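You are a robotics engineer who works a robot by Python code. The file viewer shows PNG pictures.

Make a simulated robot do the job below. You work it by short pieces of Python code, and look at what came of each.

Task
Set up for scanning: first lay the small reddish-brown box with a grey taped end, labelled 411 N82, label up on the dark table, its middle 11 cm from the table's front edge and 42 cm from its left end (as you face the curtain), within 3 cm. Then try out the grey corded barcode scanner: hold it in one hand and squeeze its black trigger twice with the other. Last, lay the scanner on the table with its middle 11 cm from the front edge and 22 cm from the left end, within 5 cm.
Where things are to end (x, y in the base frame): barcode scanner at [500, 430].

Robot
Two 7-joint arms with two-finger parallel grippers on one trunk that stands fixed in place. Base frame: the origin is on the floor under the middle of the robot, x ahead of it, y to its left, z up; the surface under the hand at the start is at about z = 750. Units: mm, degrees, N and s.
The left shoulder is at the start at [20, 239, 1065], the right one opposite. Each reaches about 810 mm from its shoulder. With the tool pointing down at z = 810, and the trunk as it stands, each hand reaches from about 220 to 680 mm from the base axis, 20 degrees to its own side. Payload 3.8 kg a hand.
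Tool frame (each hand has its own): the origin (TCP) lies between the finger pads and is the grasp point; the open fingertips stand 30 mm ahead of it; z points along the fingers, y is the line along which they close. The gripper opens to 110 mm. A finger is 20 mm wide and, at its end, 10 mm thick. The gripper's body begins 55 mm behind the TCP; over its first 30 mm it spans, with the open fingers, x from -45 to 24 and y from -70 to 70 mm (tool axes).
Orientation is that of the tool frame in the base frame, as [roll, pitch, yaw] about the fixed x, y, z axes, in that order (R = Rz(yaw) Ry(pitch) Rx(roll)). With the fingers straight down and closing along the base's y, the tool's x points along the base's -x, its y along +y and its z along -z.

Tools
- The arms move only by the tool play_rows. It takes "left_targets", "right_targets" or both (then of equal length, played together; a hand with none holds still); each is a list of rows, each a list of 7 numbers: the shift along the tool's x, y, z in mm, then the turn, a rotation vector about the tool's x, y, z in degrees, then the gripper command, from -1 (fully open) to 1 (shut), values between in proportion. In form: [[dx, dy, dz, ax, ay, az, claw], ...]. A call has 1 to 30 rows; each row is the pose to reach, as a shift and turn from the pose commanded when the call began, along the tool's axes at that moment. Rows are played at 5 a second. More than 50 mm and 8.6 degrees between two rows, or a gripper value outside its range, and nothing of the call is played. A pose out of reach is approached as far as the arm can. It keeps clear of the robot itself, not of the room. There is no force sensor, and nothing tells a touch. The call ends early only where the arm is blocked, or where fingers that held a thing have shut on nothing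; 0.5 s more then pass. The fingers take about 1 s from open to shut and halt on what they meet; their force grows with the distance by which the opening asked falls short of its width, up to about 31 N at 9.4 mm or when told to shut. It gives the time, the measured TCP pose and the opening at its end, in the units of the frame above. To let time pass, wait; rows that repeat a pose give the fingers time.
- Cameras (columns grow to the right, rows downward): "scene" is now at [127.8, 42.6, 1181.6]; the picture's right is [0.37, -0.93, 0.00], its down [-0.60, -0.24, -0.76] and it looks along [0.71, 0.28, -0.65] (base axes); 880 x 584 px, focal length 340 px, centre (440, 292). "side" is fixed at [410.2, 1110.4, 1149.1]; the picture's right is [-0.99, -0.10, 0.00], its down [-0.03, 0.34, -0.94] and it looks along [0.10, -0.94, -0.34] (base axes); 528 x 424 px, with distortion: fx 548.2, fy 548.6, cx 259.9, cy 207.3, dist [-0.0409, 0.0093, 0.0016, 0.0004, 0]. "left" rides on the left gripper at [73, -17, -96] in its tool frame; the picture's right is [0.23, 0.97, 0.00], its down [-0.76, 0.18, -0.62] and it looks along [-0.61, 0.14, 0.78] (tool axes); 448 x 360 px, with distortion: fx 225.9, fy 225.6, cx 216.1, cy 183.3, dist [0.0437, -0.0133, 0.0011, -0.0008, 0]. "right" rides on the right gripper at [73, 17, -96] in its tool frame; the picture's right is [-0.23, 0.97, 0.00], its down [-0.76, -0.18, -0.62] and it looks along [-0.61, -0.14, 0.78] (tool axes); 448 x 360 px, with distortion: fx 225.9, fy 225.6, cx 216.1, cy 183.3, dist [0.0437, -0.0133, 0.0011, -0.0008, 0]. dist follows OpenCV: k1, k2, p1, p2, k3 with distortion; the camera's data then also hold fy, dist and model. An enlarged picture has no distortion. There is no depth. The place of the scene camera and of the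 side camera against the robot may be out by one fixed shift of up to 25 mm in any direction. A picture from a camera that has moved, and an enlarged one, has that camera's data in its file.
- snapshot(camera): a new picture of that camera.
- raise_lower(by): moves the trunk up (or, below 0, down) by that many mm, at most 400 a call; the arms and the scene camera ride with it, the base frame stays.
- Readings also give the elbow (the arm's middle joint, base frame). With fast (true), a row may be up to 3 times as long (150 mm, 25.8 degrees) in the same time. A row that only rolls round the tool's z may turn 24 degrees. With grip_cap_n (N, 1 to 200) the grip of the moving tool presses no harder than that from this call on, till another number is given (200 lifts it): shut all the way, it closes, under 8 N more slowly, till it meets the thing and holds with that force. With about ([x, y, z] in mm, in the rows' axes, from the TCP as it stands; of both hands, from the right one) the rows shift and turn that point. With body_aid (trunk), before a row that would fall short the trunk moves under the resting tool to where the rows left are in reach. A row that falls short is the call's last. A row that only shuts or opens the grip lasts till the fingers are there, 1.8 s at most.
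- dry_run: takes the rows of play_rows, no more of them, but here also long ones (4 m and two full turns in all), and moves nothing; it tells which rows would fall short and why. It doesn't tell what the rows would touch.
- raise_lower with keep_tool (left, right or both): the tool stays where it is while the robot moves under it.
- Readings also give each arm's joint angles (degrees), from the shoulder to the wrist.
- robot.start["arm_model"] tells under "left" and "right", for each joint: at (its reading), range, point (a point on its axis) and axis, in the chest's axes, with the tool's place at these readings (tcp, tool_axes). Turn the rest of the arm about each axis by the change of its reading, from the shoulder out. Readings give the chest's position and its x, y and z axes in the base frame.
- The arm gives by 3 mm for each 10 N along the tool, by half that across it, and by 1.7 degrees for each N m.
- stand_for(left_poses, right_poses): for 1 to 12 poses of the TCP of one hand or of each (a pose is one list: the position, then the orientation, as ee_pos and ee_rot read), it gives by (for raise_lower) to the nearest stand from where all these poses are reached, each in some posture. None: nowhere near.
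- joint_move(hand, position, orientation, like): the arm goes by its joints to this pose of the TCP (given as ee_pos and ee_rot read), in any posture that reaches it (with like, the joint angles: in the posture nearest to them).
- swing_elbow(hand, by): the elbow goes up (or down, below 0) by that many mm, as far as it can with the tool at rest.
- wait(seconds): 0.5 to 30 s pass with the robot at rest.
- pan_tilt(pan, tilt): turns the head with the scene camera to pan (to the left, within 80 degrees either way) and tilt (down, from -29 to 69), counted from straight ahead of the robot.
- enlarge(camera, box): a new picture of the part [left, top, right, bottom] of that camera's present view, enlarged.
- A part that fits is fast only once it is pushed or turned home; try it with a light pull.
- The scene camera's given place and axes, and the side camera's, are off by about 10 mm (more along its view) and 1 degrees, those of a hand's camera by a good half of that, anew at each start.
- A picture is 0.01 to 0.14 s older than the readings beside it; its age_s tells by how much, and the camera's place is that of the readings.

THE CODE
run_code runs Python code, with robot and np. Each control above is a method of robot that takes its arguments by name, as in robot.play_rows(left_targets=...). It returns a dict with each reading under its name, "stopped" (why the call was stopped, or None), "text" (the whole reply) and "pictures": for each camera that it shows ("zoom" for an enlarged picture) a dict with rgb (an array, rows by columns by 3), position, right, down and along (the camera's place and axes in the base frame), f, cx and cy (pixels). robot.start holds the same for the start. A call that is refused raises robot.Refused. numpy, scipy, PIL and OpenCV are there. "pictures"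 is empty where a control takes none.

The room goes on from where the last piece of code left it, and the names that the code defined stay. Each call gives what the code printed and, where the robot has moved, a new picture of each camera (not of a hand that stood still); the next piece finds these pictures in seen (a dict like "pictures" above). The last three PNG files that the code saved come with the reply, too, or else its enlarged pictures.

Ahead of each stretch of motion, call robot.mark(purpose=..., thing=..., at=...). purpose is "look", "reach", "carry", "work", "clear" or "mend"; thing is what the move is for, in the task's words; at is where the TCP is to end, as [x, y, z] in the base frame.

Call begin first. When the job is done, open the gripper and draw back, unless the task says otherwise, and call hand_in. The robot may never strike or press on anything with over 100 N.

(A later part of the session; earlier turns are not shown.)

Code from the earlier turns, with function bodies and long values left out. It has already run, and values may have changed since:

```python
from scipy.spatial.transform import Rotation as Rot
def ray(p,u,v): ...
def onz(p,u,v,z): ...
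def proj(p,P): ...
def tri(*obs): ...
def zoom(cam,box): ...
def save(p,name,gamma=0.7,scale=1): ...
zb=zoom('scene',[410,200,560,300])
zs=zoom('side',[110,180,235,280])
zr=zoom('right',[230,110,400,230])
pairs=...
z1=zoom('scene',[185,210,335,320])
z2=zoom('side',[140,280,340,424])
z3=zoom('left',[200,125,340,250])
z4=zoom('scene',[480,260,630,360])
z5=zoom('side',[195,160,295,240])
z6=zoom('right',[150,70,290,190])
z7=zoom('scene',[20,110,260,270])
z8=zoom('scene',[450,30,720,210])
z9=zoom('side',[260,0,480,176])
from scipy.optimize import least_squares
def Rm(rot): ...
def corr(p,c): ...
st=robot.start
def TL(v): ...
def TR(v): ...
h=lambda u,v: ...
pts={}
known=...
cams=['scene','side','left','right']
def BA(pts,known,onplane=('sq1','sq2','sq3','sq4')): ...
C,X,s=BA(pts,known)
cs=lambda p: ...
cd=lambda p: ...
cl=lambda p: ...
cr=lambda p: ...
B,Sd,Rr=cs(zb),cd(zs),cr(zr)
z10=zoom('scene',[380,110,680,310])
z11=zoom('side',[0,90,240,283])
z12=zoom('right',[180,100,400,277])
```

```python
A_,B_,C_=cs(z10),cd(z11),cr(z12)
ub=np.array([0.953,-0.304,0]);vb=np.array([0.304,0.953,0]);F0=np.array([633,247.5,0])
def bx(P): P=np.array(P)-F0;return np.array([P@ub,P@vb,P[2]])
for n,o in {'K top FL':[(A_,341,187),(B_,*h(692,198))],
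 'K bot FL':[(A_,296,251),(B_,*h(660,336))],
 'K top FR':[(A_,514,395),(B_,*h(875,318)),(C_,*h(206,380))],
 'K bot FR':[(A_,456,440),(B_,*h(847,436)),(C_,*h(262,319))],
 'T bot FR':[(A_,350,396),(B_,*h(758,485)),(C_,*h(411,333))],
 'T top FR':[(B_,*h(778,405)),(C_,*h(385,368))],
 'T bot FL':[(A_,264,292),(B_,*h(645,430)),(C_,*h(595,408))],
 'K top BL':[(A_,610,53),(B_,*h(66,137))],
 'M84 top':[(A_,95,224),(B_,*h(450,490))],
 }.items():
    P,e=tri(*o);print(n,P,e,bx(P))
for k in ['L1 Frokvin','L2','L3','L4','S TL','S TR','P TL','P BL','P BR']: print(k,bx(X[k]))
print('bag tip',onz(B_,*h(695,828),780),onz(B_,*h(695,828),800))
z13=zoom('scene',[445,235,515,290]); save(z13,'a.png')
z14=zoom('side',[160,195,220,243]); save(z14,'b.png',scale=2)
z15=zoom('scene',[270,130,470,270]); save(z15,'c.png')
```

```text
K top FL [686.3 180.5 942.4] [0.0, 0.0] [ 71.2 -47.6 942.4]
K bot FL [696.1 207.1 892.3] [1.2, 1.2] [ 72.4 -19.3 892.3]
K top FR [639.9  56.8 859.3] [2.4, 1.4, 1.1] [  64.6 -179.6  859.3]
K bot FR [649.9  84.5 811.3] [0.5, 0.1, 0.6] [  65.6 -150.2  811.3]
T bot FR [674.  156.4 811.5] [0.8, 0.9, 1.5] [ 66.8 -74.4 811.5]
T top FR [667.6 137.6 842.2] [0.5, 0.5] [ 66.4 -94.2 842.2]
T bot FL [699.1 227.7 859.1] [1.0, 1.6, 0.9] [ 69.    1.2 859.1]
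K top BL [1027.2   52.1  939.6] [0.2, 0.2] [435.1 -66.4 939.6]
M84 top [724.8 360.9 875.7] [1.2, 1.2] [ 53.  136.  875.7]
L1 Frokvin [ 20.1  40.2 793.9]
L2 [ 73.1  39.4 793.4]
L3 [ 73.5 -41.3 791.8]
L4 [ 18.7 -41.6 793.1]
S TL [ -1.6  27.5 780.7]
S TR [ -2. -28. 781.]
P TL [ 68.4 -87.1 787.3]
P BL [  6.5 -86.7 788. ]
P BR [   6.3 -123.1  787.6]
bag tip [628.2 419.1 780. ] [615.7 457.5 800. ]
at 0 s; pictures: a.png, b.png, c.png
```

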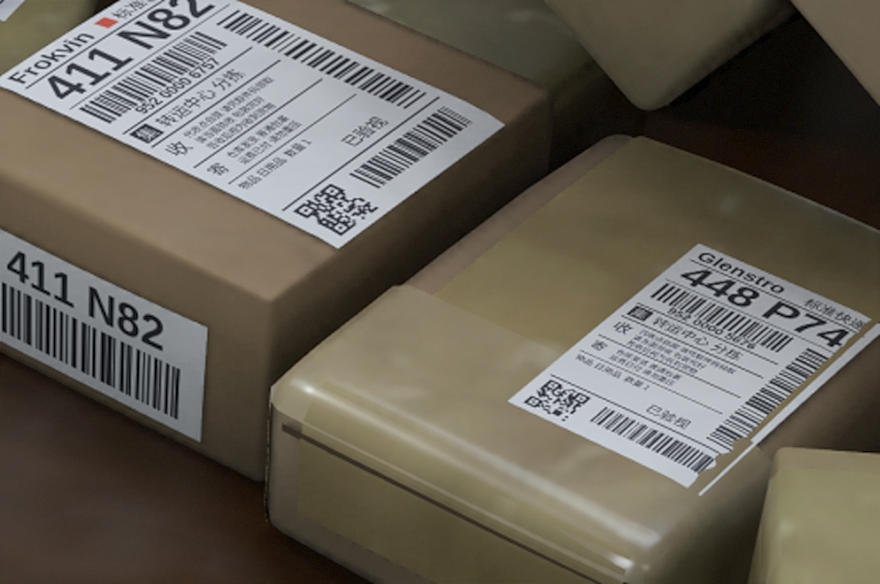

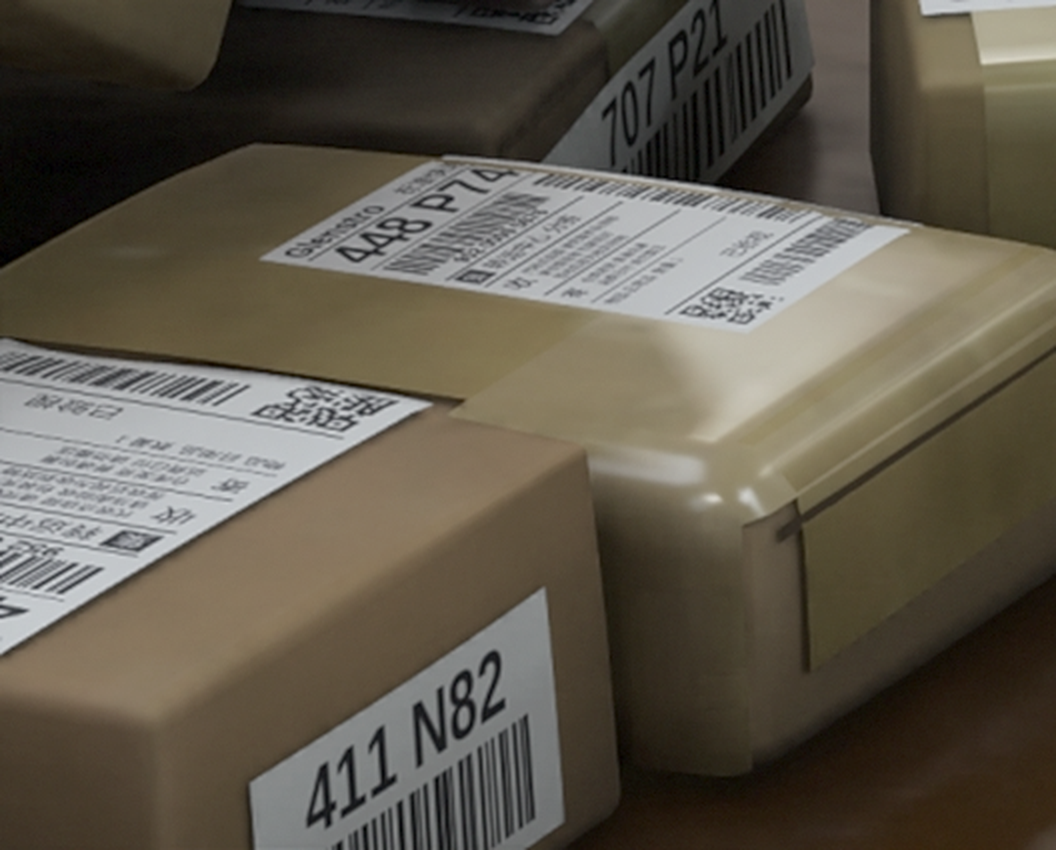

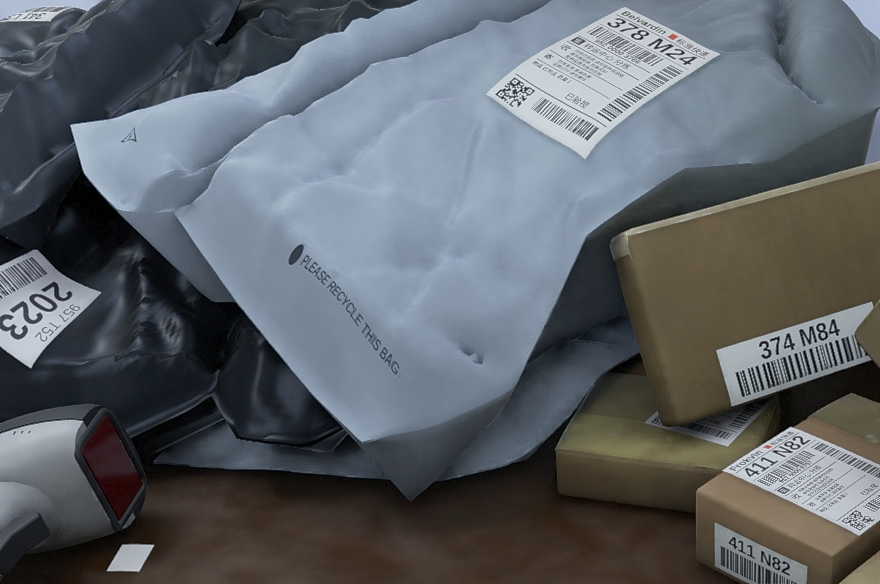

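```python
A_,B_=cs(z13),cd(z14)
for n,o in {'tape top':[(A_,272,412),(B_,*h(745,525))],
 'tape bot':[(A_,268,520),(B_,*h(750,770))],
 'seam':[(A_,282,426),(B_,*h(777,533))],
 'tape2 bot':[(A_,299,511),(B_,*h(808,671))],
 'box FR top':[(A_,271,301),(B_,*h(585,447))],
 'box FR bot':[(A_,262,481),(B_,*h(620,808))],
 }.items():
    P,e=tri(*o);print(n,P,e,bx(P))
for zz in (780,783,786):
  print(zz,[bx(onz(A_,*uv,zz)) for uv in [(275,382),(392,286),(510,215),(615,135)]])
  print('  r',[bx(onz(Rr,*h(*uv),zz)) for uv in [(357,245),(340,293),(320,360),(293,422)]])
print(bx(cs(z13)['position']),bx(Rr['position']))
# scanner
a,b,c=cs(z1),cd(z2),cl(z3)
for n,o in {'trig top front upper':[(a,513,228),(c,*h(363,494))],
 'trig top front lower':[(a,527,255),(c,*h(351,471))],
 'trig bot upper':[(a,447,281),(c,*h(398,424))],
 'trig bot lower':[(a,466,307),(c,*h(388,403))],
 'A':[(a,334,329),(b,*h(688,419)),(c,*h(474,351))],
 'win up-near':[(a,568,148),(c,*h(313,622))],
 'win low-near':[(a,616,238),(c,*h(296,510))],
 'relief base':[(a,287,481),(b,*h(938,456)),(c,*h(461,170))],
 }.items():
    P,e=tri(*o);print(n,P,e)
```

```text
tape top [605.4 202.7 780.3] [0.7, 0.7] [-12.7 -51.1 780.3]
tape bot [606.4 202.9 753.6] [0.1, 0.1] [-11.7 -50.6 753.6]
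seam [602.9 200.2 779. ] [0.1, 0.1] [-14.3 -54.3 779. ]
tape2 bot [601.3 195.7 762. ] [0.1, 0.1] [-14.4 -59.  762. ]
box FR top [620.8 208.9 791.4] [0.0, 0.0] [  0.1 -40.5 791.4]
box FR bot [619.3 208.3 751.2] [0.3, 0.3] [ -1.2 -41.5 751.2]
780 [array([ -6.1, -46.6, 780. ]), array([ 30.7, -46.2, 780. ]), array([ 63.3, -50.5, 780. ]), array([ 98.6, -51.4, 780. ])]
  r [array([  7.7, -47.9, 780. ]), array([ 28.5, -48.2, 780. ]), array([ 59.6, -47. , 780. ]), array([ 90.9, -49.4, 780. ])]
783 [array([ -9.3, -48.8, 783. ]), array([ 27.2, -48.4, 783. ]), array([ 59.5, -52.6, 783. ]), array([ 94.6, -53.5, 783. ])]
  r [array([  6.1, -49.3, 783. ]), array([ 26.8, -49.5, 783. ]), array([ 57.5, -48.4, 783. ]), array([ 88.7, -50.8, 783. ])]
786 [array([-12.5, -51. , 786. ]), array([ 23.7, -50.6, 786. ]), array([ 55.8, -54.8, 786. ]), array([ 90.6, -55.7, 786. ])]
  r [array([  4.5, -50.6, 786. ]), array([ 25. , -50.9, 786. ]), array([ 55.5, -49.8, 786. ]), array([ 86.4, -52.1, 786. ])]
[-427.8 -334.8 1173.4] [-204.4 -226.1 1172.1]
trig top front upper [522.2 575.4 785.4] [0.2, 0.2]
trig top front lower [521.3 572.  774.9] [0.1, 0.1]
trig bot upper [489.  576.8 783.3] [0.1, 0.1]
trig bot lower [491.4 576.1 769.9] [0.1, 0.1]
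A [448.6 586.9 788.1] [0.4, 0.1, 0.4]
win up-near [554.1 565.3 811.5] [6.3, 6.3]
win low-near [556.2 563.4 762.8] [0.8, 0.8]
relief base [396.  565.2 768. ] [1.0, 1.4, 0.9]
at 0 s; pictures: none, as the robot has not moved
```

```python
from scipy.spatial.transform import Slerp
cmd={'left':(np.array(st['left_ee_pos'],float),Rm(st['left_ee_rot'])),'right':(np.array(st['right_ee_pos'],float),Rm(st['right_ee_rot']))}
grip={'left':-1.,'right':-1.}
gw=lambda w:float(np.clip(1-w/55.,-1,1))
def eul(R): return Rot.from_matrix(R).as_euler('xyz',degrees=True)
def Rzy(z,y):
    z=np.array(z,float);z/=np.linalg.norm(z);y=np.array(y,float);y=y-z*(y@z);y/=np.linalg.norm(y)
    return np.array([np.cross(y,z),y,z]).T
def path(hand,wps,step=35,ang=7,n=None,start=None,rnd=0.12):
    """wps: (pos,R,claw); eased, corners rounded"""
    p0,R0=start or cmd[hand]
    P=np.array([p0]+[w[0] for w in wps],float);Rs=Rot.from_matrix([R0]+[w[1] for w in wps]);G=[grip[hand]]+[w[2] for w in wps]
    L=[max(np.linalg.norm(P[i+1]-P[i])/step,np.degrees((Rs[i].inv()*Rs[i+1]).magnitude())/ang,1e-3) for i in range(len(wps))]
    T=np.r_[0,np.cumsum(L)];sl=Slerp(T,Rs)
    n=n or int(np.ceil(T[-1]+1.5))
    v=np.ones(n)
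    if n>=5: v[0]=v[-1]=.45;v[1]=v[-2]=.85
    ts=np.clip(np.cumsum(v)/v.sum()*T[-1],0,T[-1]);out=[]
    for t in ts:
        w=min(rnd*T[-1],t,T[-1]-t) if len(wps)>1 else 0
        tt=np.clip(np.linspace(t-w,t+w,9),0,T[-1])
        out.append((np.array([np.interp(tt,T,P[:,k]).mean() for k in range(3)]),sl(tt).mean().as_matrix(),float(np.interp(t,T,G))))
    return out
def rows(hand,ps):
    p0,R0=cmd[hand]
    return [[float(x) for x in np.r_[R0.T@(p-p0),np.degrees(Rot.from_matrix(R0.T@R).as_rotvec()),g]] for p,R,g in ps]
def play(left=None,right=None,dry=False,**kw):
    global last
    a={}
    if left: a['left_targets']=rows('left',left)
    if right: a['right_targets']=rows('right',right)
    if dry:
        r=robot.dry_run(**a);print(r['text']);return r
    r=robot.play_rows(**a,**kw);last=r
    for hd,ps in (('left',left),('right',right)):
        if ps:
            cmd[hd]=(ps[-1][0],ps[-1][1]);grip[hd]=ps[-1][2]
            print(hd,'pos',r[hd+'_ee_pos'],'err',np.array(r[hd+'_ee_pos'])-cmd[hd][0],'rot',r[hd+'_ee_rot'],'rerr',np.degrees(Rot.from_matrix(cmd[hd][1].T@Rm(r[hd+'_ee_rot'])).as_rotvec()),'w',r[hd+'_width'],'q',r[hd+'_joint angles'],'elbow',r[hd+'_elbow'])
    print('t',r['time'],'stopped',r['stopped'],'chest',r['chest position'])
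    if r['stopped']: print(r['text'])
    return r
def BP(a,l,z): return F0+a*ub+l*vb+np.array([0,0,z])
t=np.radians(25);zt=np.sin(t)*ub+np.array([0,0,-np.cos(t)]);Rb=Rzy(zt,vb)
Pg=BP(28,2,773)-30*zt
Ppre=Pg-38*zt
print(Pg,Ppre,eul(Rb))
ps=path('left',[(Pg-100*zt,Rb,gw(88)),(Ppre,Rb,gw(88))],step=40)
r=play(left=ps,dry=True)
```

```text
[648.2 244.7 800.2] [632.9 249.6 834.6] [-180.    25.   162.3]
left hand would fall short: row 12, 13 (row 12: joint 1, 2 at its end (1 is at the shoulder); short by 24.0 mm and 0.0 degrees; another posture of the arm reaches the last pose; with body_aid the robot looks for a place from which the rows are in reach)
at 0 s; pictures: scene, side
```

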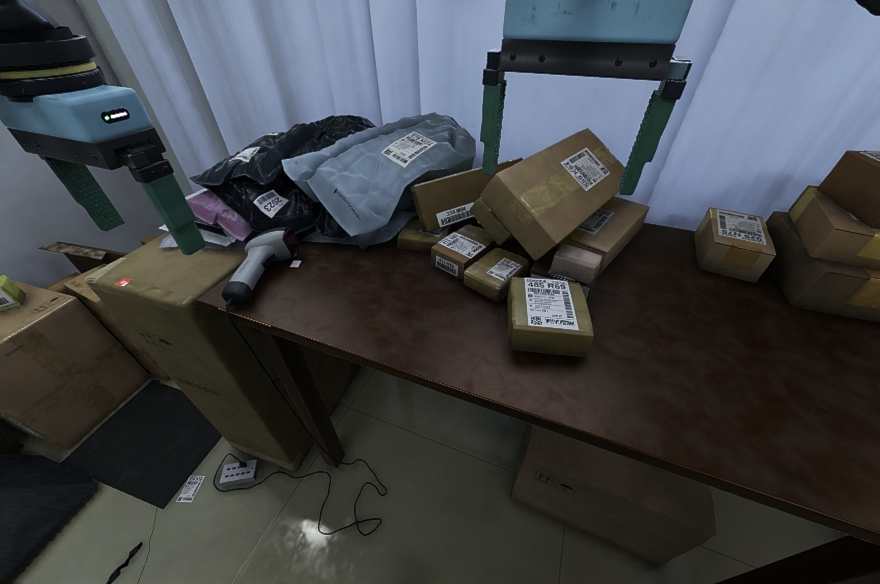

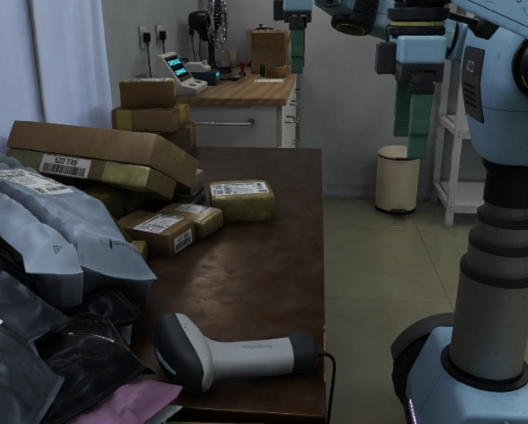

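```python
AM=robot.start['arm_model'];chest=np.array(st['chest position'])
def fk(hand,q,full=False):
    m=AM[hand];R=np.eye(3);t=np.zeros(3);pp=[]
    for i in range(7):
        p=np.array(m['point'][i]);a=np.array(m['axis'][i]);a=a/np.linalg.norm(a)
        pp.append(R@p+t+chest)
        Ri=Rot.from_rotvec(a*np.radians(q[i]-m['at'][i])).as_matrix()
        t=R@(p-Ri@p)+t;R=R@Ri
    P=R@np.array(m['tcp'])+t+chest;Rt=R@np.array(m['tool_axes']).T
    return (P,Rt,pp) if full else (P,Rt)
def ik(hand,P,R,q0,w=0.02):
    rg=np.array(AM[hand]['range']);q0=np.clip(np.array(q0,float),rg[:,0]+1,rg[:,1]-1)
    def f(q):
        p,r=fk(hand,q);return np.r_[p-P,3*np.degrees(Rot.from_matrix(R.T@r).as_rotvec()),w*(q-q0)]
    s=least_squares(f,q0,bounds=(rg[:,0],rg[:,1]))
    return s.x,round(float(np.linalg.norm(s.fun[:6])),1),fk(hand,s.x,True)[2][3]
qL=st['left_joint angles']
for q0 in ([50,40,-20,60,90,-80,30],[70,30,-50,60,90,-60,30],[70,30,70,60,90,-60,30],[40,20,30,60,120,-60,30],qL):
    print(ik('left',Pg,Rb,q0), ik('left',Pg-100*zt,Rb,q0))
# other ways by rows
for mid in ([370,400,920],[400,380,900],[340,400,900]):
    Rmid=Slerp([0,1],Rot.from_matrix([cmd['left'][1],Rb]))(0.5).as_matrix()
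    ps=path('left',[(np.array(mid,float),Rmid,gw(100)),(Pg-100*zt,Rb,gw(88)),(Pg,Rb,gw(88))],step=40)
    r=play(left=ps,dry=True)
```

```text
(array([ 61.8,  27.2, -50.3,  62.3,  53.2, -74.2,   5.9]), 0.0, array([289.8, 364.8, 942. ])) (array([ 64.4,  35. , -46.3,  79.7,  56.9, -87.5,  12.5]), 0.0, array([277. , 405. , 964.7]))
(array([ 70.9,  31.7, -70.6,  62.3,  66.8, -65.7,  11.1]), 0.0, array([295.2, 383.2, 980.2])) (array([ 75.6,  40.9, -66.8,  79.7,  69.1, -77.4,  17.7]), 0.0, array([ 275.3,  427.8, 1011.8]))
(array([ 52.5,  14.9, -20.3,  62.3,  29.5, -85. ,  -6.5]), 0.0, array([285.3, 310.4, 896.5])) (array([ 54.9,  22.8, -22.6,  79.7,  38.2, -99.3,   1.7]), 0.0, array([281.4, 352. , 914.4]))
(array([ 57.5,  23.2, -38.6,  62.3,  44.6, -78.7,   1.8]), 0.0, array([287.4, 347.7, 922. ])) (array([ 59.7,  30.5, -36.1,  79.7,  49.6, -92.7,   8.6]), 0.0, array([278.6, 386.1, 941.7]))
(array([ 56.9,  22.6, -36.9,  62.3,  43.3, -79.4,   1.2]), 0.0, array([287.1, 344.7, 919.2])) (array([-66. , 144.2,  48.3,  79.6, 107.1, -44.7,  18.9]), 0.0, array([ 277.8,  408. , 1159.3]))
left hand would fall short: row 13, 14, 15 (row 13: joint 1, 2 at its end (1 is at the shoulder); short by 29.0 mm and 0.0 degrees; another posture of the arm reaches the last pose; with body_aid the robot looks for a place from which the rows are in reach)
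left hand would fall short: row 13, 14, 15 (row 13: joint 1, 2 at its end (1 is at the shoulder); short by 29.0 mm and 1.0 degrees; another posture of the arm reaches the last pose; with body_aid the robot looks for a place from which the rows are in reach)
left hand would fall short: row 13, 14, 15 (row 13: joint 1, 2 at its end (1 is at the shoulder); short by 26.0 mm and 0.0 degrees; another posture of the arm reaches the last pose; with body_aid the robot looks for a place from which the rows are in reach)
at 0 s; pictures: scene, side
```

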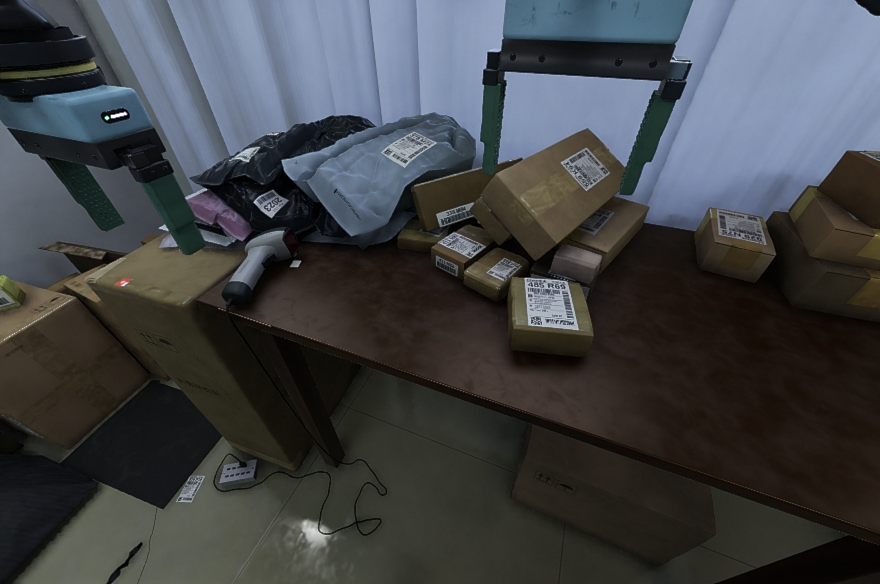

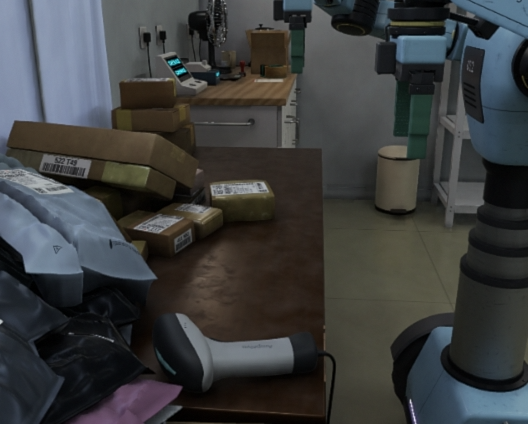

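```python
Pa=Pg-90*zt
for q0 in ([64,35,-46,80,57,-87,12],[55,23,-22,80,38,-99,2]):
    qa,e,el=ik('left',Pa,Rb,q0);print(qa,Pa)
    for s_ in np.linspace(0,1,11):
        q=np.array(qL)*(1-s_)+qa*s_;p,R,pp=fk('left',q,True);print(round(s_,1),p,eul(R),'tip',bx(p+30*R[:,2]),'el',pp[3])
print(tri((cs(z15),362,442),(cd(z11),*h(695,828))),tri((cs(z15),175,210),(cd(z11),*h(360,772))),tri((cs(z15),72,124),(cd(z11),*h(120,800))))
```

```text
[ 63.9  34.3 -46.5  78.3  56.3 -86.4  11.9] [612.  256.3 881.8]
0.0 [ 289.8  439.6 1019.3] [180.    0.  179.9] tip [-385.5   78.8  989.3] el [  44.6  559.5 1086.9]
0.1 [314.6 452.  997.3] [-175.2    3.4 -177.2] tip [-363.1   96.3  967.4] el [  50.2  559.5 1054.8]
0.2 [342.2 458.2 973. ] [-170.9    6.1 -175.1] tip [-336.5  109.2  943.5] el [  62.2  555.7 1024.5]
0.3 [372.8 457.  947.8] [-167.5    8.3 -173.9] tip [-305.2  116.3  918.8] el [ 79.9 548.  997.2]
0.4 [406.1 447.6 923.7] [-165.2   10.2 -173.8] tip [-269.3  116.7  895.2] el [102.7 536.5 974.1]
0.5 [441.4 430.  902.3] [-163.9   12.2 -174.7] tip [-229.3  110.4  874.2] el [129.4 521.5 956.3]
0.6 [477.6 404.8 885.4] [-163.9   14.3 -176.8] tip [-186.3   97.5  857.5] el [159.  503.1 944.4]
0.7 [513.8 373.2 874.2] [-165.4   16.7  179.9] tip [-141.6   78.9  846.4] el [190.  481.5 939. ]
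0.8 [548.8 336.8 869.5] [-168.4   19.4  175.3] tip [-96.5  55.9 841.8] el [221.  457.2 940.1]
0.9 [581.7 297.3 872. ] [-173.3   22.3  169.5] tip [-52.4  29.8 844.4] el [250.8 430.4 947.7]
1.0 [612.  256.3 881.8] [-180.    25.   162.3] tip [-10.    2.  854.6] el [277.9 401.5 961.3]
[ 54.5  22.3 -22.9  78.3  37.6 -97.8   1.2] [612.  256.3 881.8]
0.0 [ 289.8  439.6 1019.3] [180.    0.  179.9] tip [-385.5   78.8  989.3] el [  44.6  559.5 1086.9]
0.1 [315.6 457.3 999.5] [-176.     4.6 -177.6] tip [-363.3  102.3  969.6] el [  50.7  559.2 1048.8]
0.2 [343.4 469.  976.3] [-172.5    8.3 -175.6] tip [-337.9  121.   946.9] el [  63.2  553.7 1012.4]
0.3 [373.7 473.  951.3] [-169.6   11.2 -174.3] tip [-308.2  133.3  922.4] el [ 81.6 543.1 979.3]
0.4 [406.7 467.9 926.3] [-167.5   13.5 -173.9] tip [-273.8  138.1  897.9] el [105.1 527.6 950.6]
0.5 [441.9 453.2 903.5] [-166.4   15.5 -174.7] tip [-234.7  134.5  875.4] el [132.6 507.3 927.4]
0.6 [478.5 429.  884.9] [-166.4   17.3 -176.6] tip [-191.8  122.6  857. ] el [162.7 482.7 910.5]
0.7 [515.3 395.9 872.3] [-167.6   19.2 -179.9] tip [-146.2  102.5  844.6] el [194.1 454.  900.5]
0.8 [550.8 355.1 867.1] [-170.1   21.2  175.5] tip [-99.5  75.  839.5] el [225.4 421.9 897.6]
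0.9 [583.5 308.  870.1] [-174.2   23.2  169.5] tip [-53.6  41.1 842.7] el [254.8 386.9 901.6]
1.0 [612.  256.3 881.8] [180.   25.  162.3] tip [-10.    2.  854.6] el [281.2 349.4 912.1]
(array([617.1, 453.3, 797.9]), [0.0, 0.0]) (array([665.1, 579.3, 876.6]), [1.3, 1.3]) (array([686.8, 652.9, 903.3]), [0.7, 0.7])
at 0 s; pictures: none, as the robot has not moved
```

```python
robot.mark(purpose='reach',thing='small reddish-brown box labelled 411 N82',at=[float(x) for x in Pg])
r=robot.joint_move(hand='left',position=[float(x) for x in Pa],orientation=[float(x) for x in eul(Rb)],like=[64,34,-46,78,56,-86,12])
print(r['text'])
cmd['left']=(Pa,Rb)
if r['stopped'] is None and np.linalg.norm(np.array(r['left_ee_pos'])-Pa)<4:
    Ppre=Pg-36*zt
    r=play(left=path('left',[(Ppre,Rb,gw(88))],n=3))
```

```text
time: 2.7
left_ee_pos: [613.1, 255.6, 881.9]
left_ee_rot: [179.9, 24.9, 162.2]
left_width: 109.8
left_joint angles: [63.1, 33.5, -44.8, 78.5, 54.9, -87.4, 11.5]
left_elbow: [282.2, 398.5, 957.1]
right_ee_pos: [441.6, 73.0, 1075.4]
right_ee_rot: [-180.0, -0.1, 180.0]
right_width: 109.7
right_joint angles: [104.3, -5.9, -71.2, 62.0, -84.9, 111.7, -108.7]
right_elbow: [328.5, -177.0, 1152.2]
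trunk travel left (down, up): [-162.0, 408.0]
chest position: [-1.0, -1.5, 1065.7]
chest axes: [[1.0, -0.0001, 0.0], [0.0001, 1.0, 0.0001], [0.0, -0.0001, 1.0]]
head pan, tilt: [21.7, 40.6]
left pos [632.8, 250.1, 832.5] err [-0.9  0.7 -0.3] rot [179.9, 24.9, 162.2] rerr [-0.1  0.1  0.1] w 88.0 q [61.0, 29.7, -46.3, 70.5, 52.2, -80.7, 8.3] elbow [285.0, 381.3, 942.8]
t 3.7 stopped None chest [-1.1, -1.4, 1065.7]
at 4 s; pictures: scene, left, side
```

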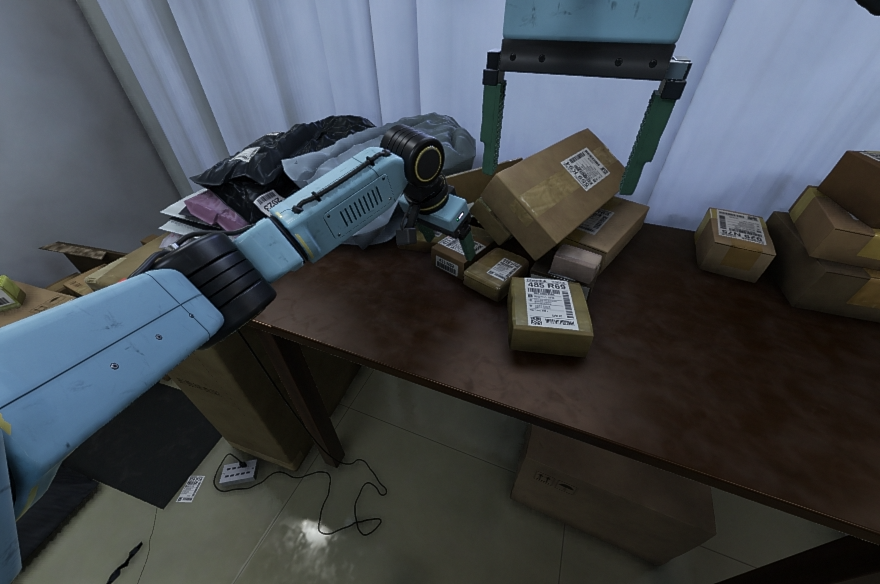

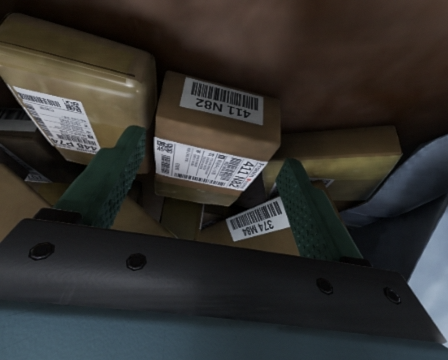

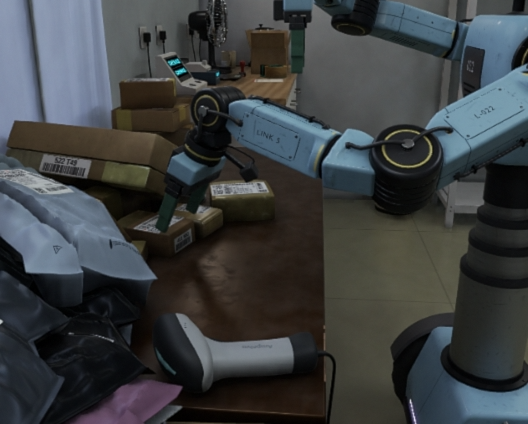

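```python
y1=zoom('left',[105,55,315,225]); save(y1,'a.png',scale=2)
y2=zoom('scene',[400,205,520,295]); save(y2,'b.png')
y3=zoom('side',[130,180,230,260]); save(y3,'c.png',scale=2)
for k in ['L1 Frokvin','L2','L3','L4','S TL','S TR','S BL','S BR']: print(k,2*proj(cl(y1),X[k]))
def T(hand,v,r=None):
    r=r or last;return np.array(r[hand+'_ee_pos'])+Rm(r[hand+'_ee_rot'])@np.array(v,float)
for v in ([10,44,30],[-10,44,30],[10,-44,30],[-10,-44,30],[10,-54,30],[-10,-54,30],[10,54,30],[-10,54,30]):
    P=T('left',v);print(v,bx(P),2*proj(cl(y1),P),proj(cs(y2),P),2*proj(cd(y3),P))
```

```text
L1 Frokvin [682.7 448. ]
L2 [582.7 568.7]
L3 [214.1 494.1]
L4 [200.2 338.5]
S TL [661.3 289.8]
S TR [306.  207.2]
S BL [663.5 170.1]
S BR [334.   84.8]
[10, 44, 30] [  2.6  46.5 801.1] [766.9 437.7] [244.2 242.5] [372.3 548.3]
[-10, 44, 30] [ 20.8  46.4 809.6] [716.4 537.3] [282.  194.4] [271.9 482.4]
[10, -44, 30] [  2.5 -41.6 801. ] [182.5 312.6] [475.9 349.1] [655.8 370.9]
[-10, -44, 30] [ 20.7 -41.6 809.4] [176.1 431.1] [514.3 297.1] [561.9 310.8]
[10, -54, 30] [  2.5 -51.6 801. ] [109.1 296.9] [504.1 362.2] [685.3 352.5]
[-10, -54, 30] [ 20.7 -51.6 809.4] [108.8 417.8] [542.6 309.6] [592.1 293. ]
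[10, 54, 30] [  2.6  56.5 801.2] [827.1 450.5] [219.7 231.2] [337.1 570.3]
[-10, 54, 30] [ 20.8  56.4 809.6] [772.5 548.3] [257.4 183.5] [235.8 503.7]
at 4 s; pictures: a.png, b.png, c.png
```

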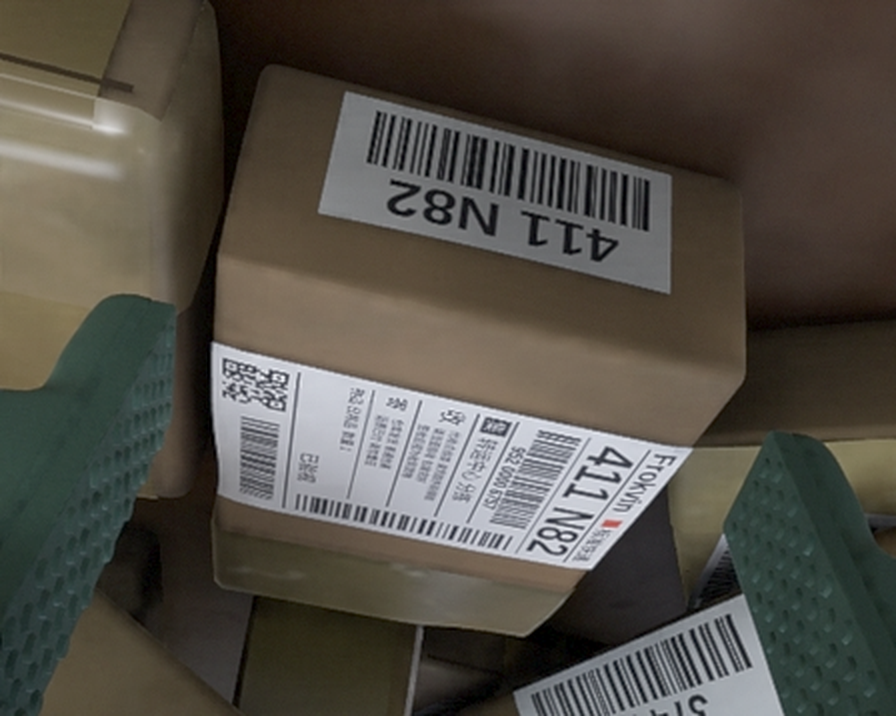

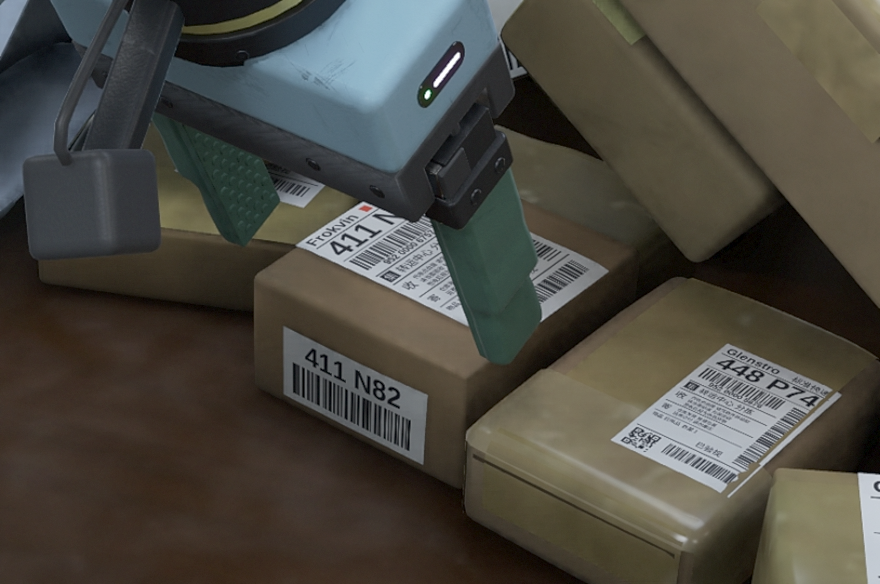

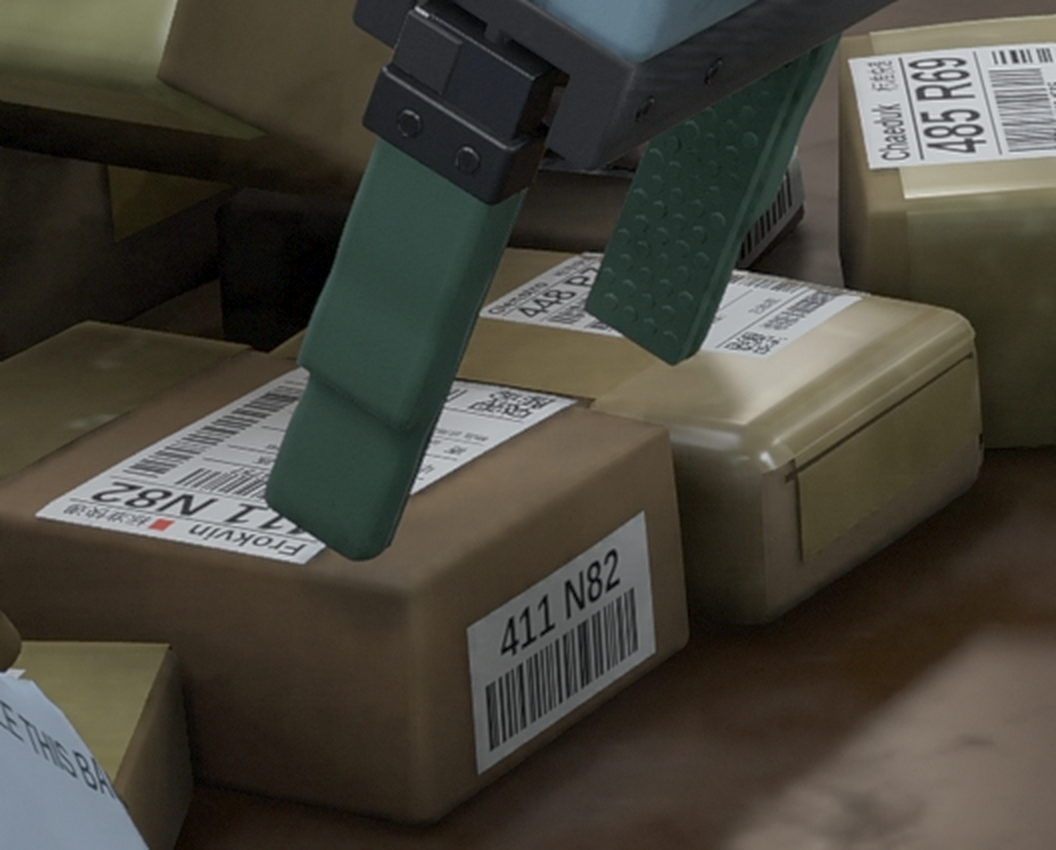

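```python
for k,uv in {'L1 Frokvin':(692,449),'L2':(591,571),'L3':(221,498),'L4':(211,343),'S TL':(670,293),'S TR':(318,213),'S BL':(672,175),'S BR':(345,92)}.items():
    pts[k].append(('left',y1,h(*uv)))
pts['seam']=[('scene',z13,(282,426)),('side',z14,h(777,533)),('left',y1,h(133,88))]
known+=[('left',y1,h(175,306),T('left',[10,-44.5,30])),('left',y1,h(768,436),T('left',[10,44.5,30])),('left',y1,h(724,532),T('left',[-10,44.5,30])),('left',y1,h(171,425),T('left',[-10,-44.5,30])),
('scene',y2,(245,245),T('left',[10,44.5,30])),('scene',y2,(280,199),T('left',[-10,44.5,30])),
('side',y3,h(676,365),T('left',[10,-44.5,30])),('side',y3,h(586,309),T('left',[-10,-44.5,30]))]
C,X,s=BA(pts,known)
np.set_printoptions(precision=2)
print(C,np.sqrt(np.mean(s.fun**2)),np.abs(s.fun).max());print(s.fun[-38:])
np.set_printoptions(precision=1)
for k in X: print(k,X[k],bx(X[k]))
print('P74 side',bx(tri((cs(z13),268,520),(cd(z14),*h(750,770)))[0]))
print('box FR',bx(tri((cs(z13),271,301),(cd(z14),*h(585,447)),(cl(y1),*h(217,258)))[0]))
print('P74 sil',[bx(onz(cl(y1),*h(*uv),753)) for uv in [(220,60),(222,130),(220,210),(195,300)]])
print('flat', bx(tri((cd(y3),*h(170,645)),(cl(y1),*h(672,447)))[0]))
```

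```text
{'scene': array([-15.93,   5.72,   7.7 ,  -0.46,  -0.16,   0.08]), 'side': array([ 6.8 ,  7.17, -7.01,  0.26, -0.35,  0.42]), 'left': array([ 0.48, -2.94, -2.04, -0.06,  0.2 , -0.29]), 'right': array([ 5.01, -0.68, -0.39, -0.24,  0.35,  0.32])} 0.3828542243817952 1.9913122648673174
[ 0.35  0.1  -0.49  0.07  0.19  0.04  0.53  0.3   0.63 -0.45  0.7   0.1
 -0.6  -0.19 -0.08 -0.1   0.31 -0.65  0.01 -0.11 -0.08 -0.27  0.24  0.08
  0.31 -0.15 -0.46  0.27  0.03  0.14 -0.12  0.24  0.46 -0.17 -0.43  0.13
 -0.85 -0.29]
L1 Frokvin [666.7 281.3 793.6] [ 21.8  42.5 793.6]
L2 [717.3 264.6 793.4] [ 75.1  41.9 793.4]
L3 [693.1 187.1 791.8] [ 75.6 -39.3 791.8]
L4 [640.6 203.4 792.8] [ 20.6 -39.7 792.8]
S TL [642.1 275.6 780.4] [  0.2  29.5 780.4]
S TR [625.  222.7 780.7] [ -0.1 -26.1 780.7]
S BR [624.5 222.7 754.6] [ -0.6 -26.3 754.6]
S BL [641.7 275.7 754.7] [ -0.3  29.5 754.7]
P TL [674.4 144.9 787. ] [ 70.6 -85.2 787. ]
P BL [615.2 164.  787.5] [  8.4 -85.  787.5]
P BR [604.  129.2 787. ] [   8.3 -121.5  787. ]
R TL [609.5  94.2 800. ] [  24.2 -153.3  800. ]
R TR [627.2  23.9 799.6] [  62.5 -214.9  799.6]
R BR [515.6  -3.8 800.2] [ -35.5 -275.1  800.2]
R BL [498.1  66.6 800.7] [ -73.6 -213.4  800.7]
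vent [545.2 595.2 813.8] [-189.4  304.7  813.8]
o [478.6 596.  790.2] [-253.1  285.2  790.2]
relief [387.1 563.8 766. ] [-330.5  226.6  766. ]
corner [387.3 650.9 748.7] [-356.8  309.7  748.7]
pink [532.6 667.  787. ] [-223.2  369.3  787. ]
sq1 [533.8 558.4 749.1] [-189.   266.2  749.1]
sq2 [539.4 542.5 748.8] [-178.9  252.7  748.8]
sq3 [559.6 549.8 750.3] [-161.8  265.8  750.3]
sq4 [554.4 565.9 749.7] [-171.7  279.6  749.7]
seam [605.2 201.4 778.5] [-12.4 -52.4 778.5]
P74 side [ -9.8 -48.7 753. ]
box FR [  2.1 -38.7 791.1]
P74 sil [array([  0.8, -46.5, 753. ]), array([ 14.7, -46.4, 753. ]), array([ 33.9, -47.1, 753. ]), array([ 62.3, -53. , 753. ])]
flat [ 45.   48.5 777.6]
at 4 s; pictures: none, as the robot has not moved
```

```python
Pg=BP(28,4.0,774)-30*zt
g=gw(88)
ps=[(Pg-27*zt-0.8*vb,Rb,g),(Pg-20*zt,Rb,g),(Pg-14*zt,Rb,g),(Pg-9*zt,Rb,g),(Pg-4*zt,Rb,g),(Pg,Rb,g)]
robot.mark(purpose='reach',thing='small reddish-brown box labelled 411 N82',at=[float(x) for x in Pg])
r=play(left=ps);print(bx(r['left_ee_pos']))
y1b=zoom('left',[75,25,345,240]); save(y1b,'a.png',scale=2)
y2b=zoom('scene',[400,205,520,295]); save(y2b,'b.png')
y3b=zoom('side',[130,180,230,260]); save(y3b,'c.png',scale=2)
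```

```text
left pos [644.9, 247.1, 824.0] err [-3.9  0.4 22.8] rot [-177.7, 26.0, 162.5] rerr [ 2.2 -1.  -0.2] w 88.0 q [61.4, 27.4, -45.4, 63.8, 53.7, -77.3, 3.9] elbow [289.0, 367.4, 942.3]
t 5.0 stopped None chest [-3.0, -1.0, 1064.8]
[ 11.5   3.2 824. ]
at 5 s; pictures: scene, right, left, side, a.png, b.png, c.png
```

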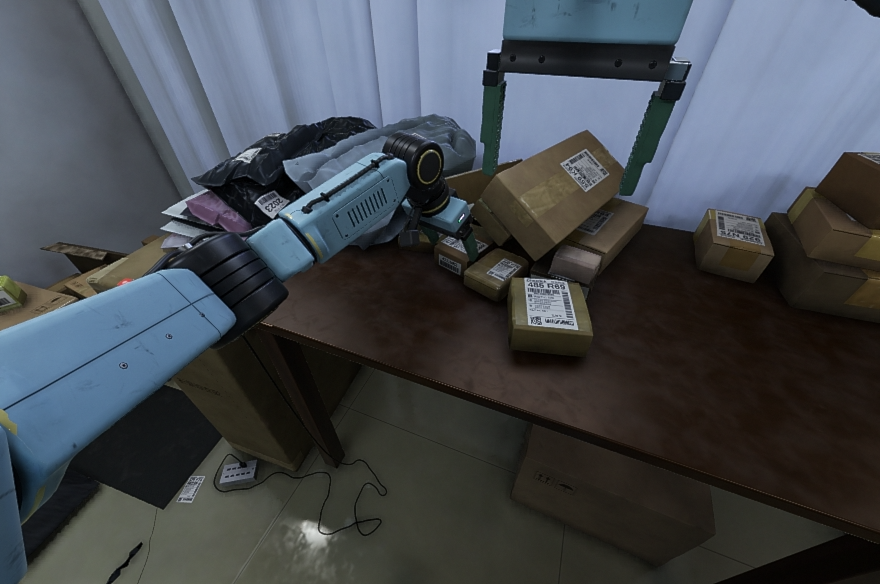

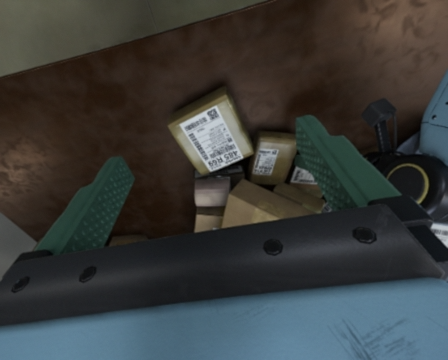

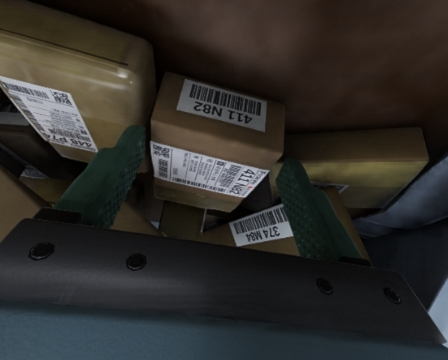

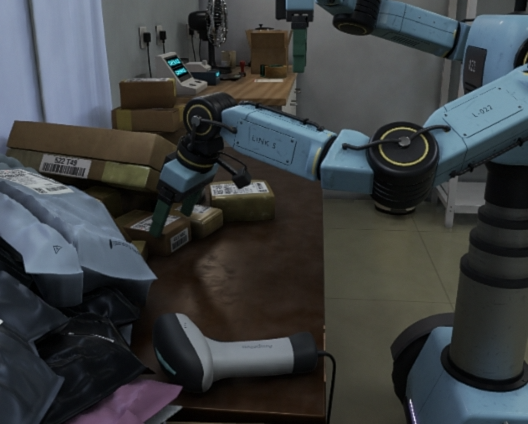

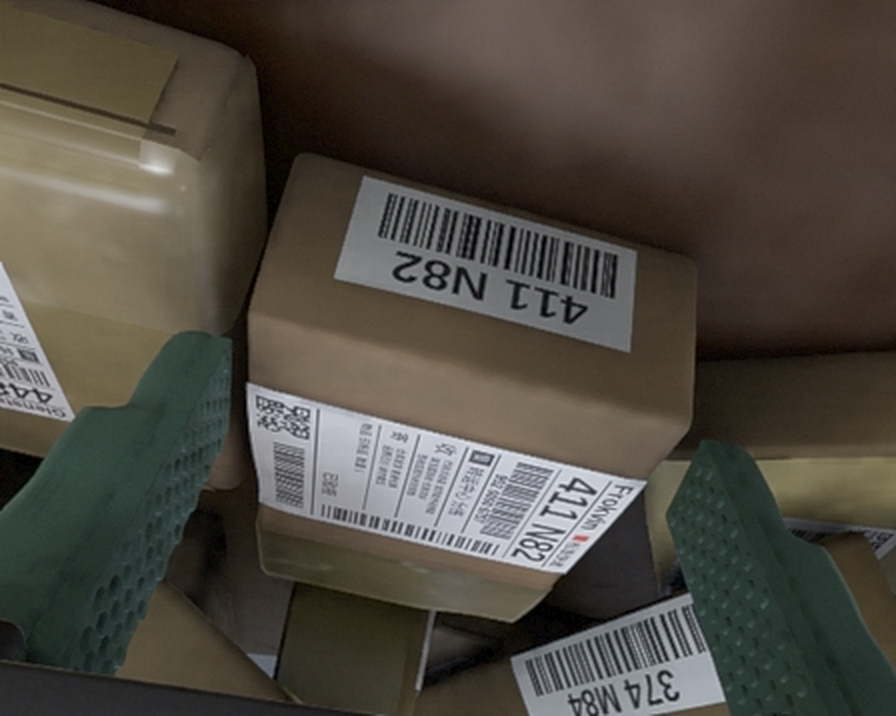

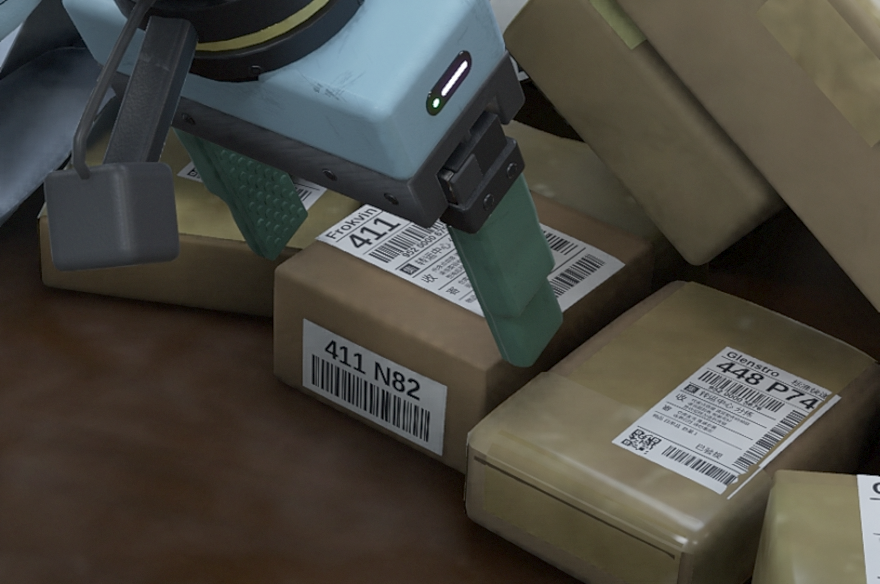

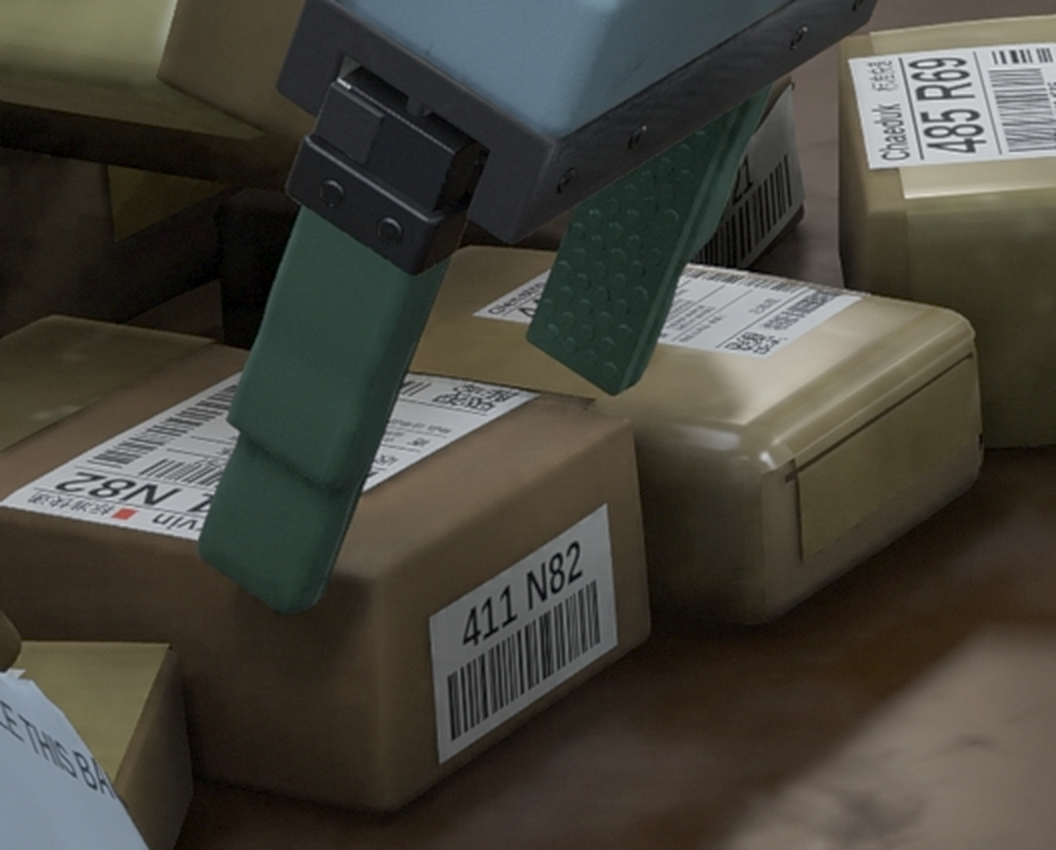

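```python
a,b,c=cl(y1b),cs(y2b),cd(y3b)
for n,o in {'Rf low inner':[(a,*h(231,339)),(c,*h(617,396))],
 'Rf up inner':[(a,*h(227,430)),(c,*h(526,339))],
 'Lf low inner':[(a,*h(703,441)),(b,274,260)],
 'Lf up inner':[(a,*h(667,514)),(b,307,214)],
 'L4':[(a,*h(247,382)),(c,*h(540,394))],
 'L1':[(a,*h(646,481)),(b,316,238)],
 'L3':[(a,*h(260,504)),(b,625,264)],
 'STL':[(a,*h(630,352)),(b,303,319),(c,*h(429,616))],
 'STR':[(a,*h(333,278)),(b,447,386),(c,*h(607,504))],
 'SBR':[(a,*h(364,177)),(b,443,456),(c,*h(618,643))],
 'SBL':[(a,*h(636,251)),(b,303,384),(c,*h(440,763))],
 'seam':[(a,*h(175,132)),(b,475,457),(c,*h(786,467))],
 }.items():
    P,e=tri(*o);print(n,e,bx(P))
for v in ([10,44,30],[-10,44,30],[10,-44,30],[-10,-44,30]):
    print(v,bx(T('left',v)))
print(last['text'])
```

```text
Rf low inner [0.7, 0.7] [ 14.4 -42.1 794.4]
Rf up inner [0.6, 0.6] [ 32.  -42.  802.5]
Lf low inner [0.5, 0.5] [ 13.6  45.3 793. ]
Lf up inner [0.0, 0.0] [ 30.9  46.2 800.6]
L4 [0.5, 0.5] [ 29.  -40.7 793.1]
L1 [0.1, 0.1] [ 28.2  40.3 795.6]
L3 [0.8, 0.8] [ 81.6 -40.9 793.2]
STL [0.7, 0.7, 0.1] [  8.1  28.5 781. ]
STR [1.0, 0.4, 0.6] [  8.3 -27.2 780.6]
SBR [1.1, 0.5, 0.5] [  7.8 -27.3 754.6]
SBL [0.7, 0.5, 0.4] [  8.2  28.7 755.2]
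seam [0.7, 1.0, 0.7] [-12.7 -52.9 780. ]
[10, 44, 30] [ 16.2  46.  791.1]
[-10, 44, 30] [ 34.2  46.1 799.9]
[10, -44, 30] [ 15.  -41.9 794.3]
[-10, -44, 30] [ 33.  -41.9 803. ]
time: 5.0
left_ee_pos: [644.9, 247.1, 824.0]
left_ee_rot: [-177.7, 26.0, 162.5]
left_width: 88.0
left_joint angles: [61.4, 27.4, -45.4, 63.8, 53.7, -77.3, 3.9]
left_elbow: [289.0, 367.4, 942.3]
right_ee_pos: [438.0, 73.1, 1077.4]
right_ee_rot: [180.0, 0.1, 180.0]
right_width: 109.7
right_joint angles: [104.3, -5.9, -71.2, 62.1, -85.0, 111.7, -108.7]
right_elbow: [328.5, -177.0, 1152.2]
left joints allow a turn about the tool's z of: [180.0, -220.0]
trunk travel left (down, up): [-162.0, 408.0]
chest position: [-3.0, -1.0, 1064.8]
chest axes: [[1.0, 0.0, 0.0037], [0.0, 1.0, 0.0005], [-0.0037, -0.0005, 1.0]]
head pan, tilt: [21.7, 40.6]
at 5 s; pictures: none, as the robot has not moved
```

```python
def Pc(a,l,z): return BP(a,l,z)-Rb@np.array([10,0,30.])   # by the lowest fingertip corner
Pg=Pc(38,0,788.0)
robot.mark(purpose='mend',thing='small reddish-brown box labelled 411 N82',at=[float(x) for x in Pg])
g=gw(93)
ps=[(Pc(18,3,783),Rb,gw(88)),(Pc(17,2,797),Rb,gw(88)),(Pc(22,1,800),Rb,g),(Pc(30,0,800),Rb,g),(Pc(36,0,798),Rb,g),(Pc(38,0,794),Rb,g),(Pc(38,0,790.5),Rb,g),(Pg,Rb,g)]
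r=play(left=ps)
for v in ([10,46.5,30],[10,-46.5,30]): print(v,bx(T('left',v)))
y1b=zoom('left',[75,25,345,240]); save(y1b,'a.png',scale=2)
y2b=zoom('scene',[400,205,520,295]); save(y2b,'b.png')
y3b=zoom('side',[110,150,235,250]); save(y3b,'c.png',scale=2)
```

```text
left pos [664.5, 237.1, 819.9] err [-1.3  0.1  0.5] rot [-179.9, 25.0, 162.5] rerr [ 0.   0.  -0.2] w 92.7 q [64.5, 22.8, -46.8, 56.5, 50.8, -76.2, 3.0] elbow [304.9, 346.4, 954.0]
t 6.9 stopped None chest [0.2, -0.9, 1065.4]
[10, 46.5, 30] [ 36.7  46.1 788.4]
[10, -46.5, 30] [ 36.9 -46.9 788.6]
at 7 s; pictures: scene, right, left, side, a.png, b.png, c.png
```

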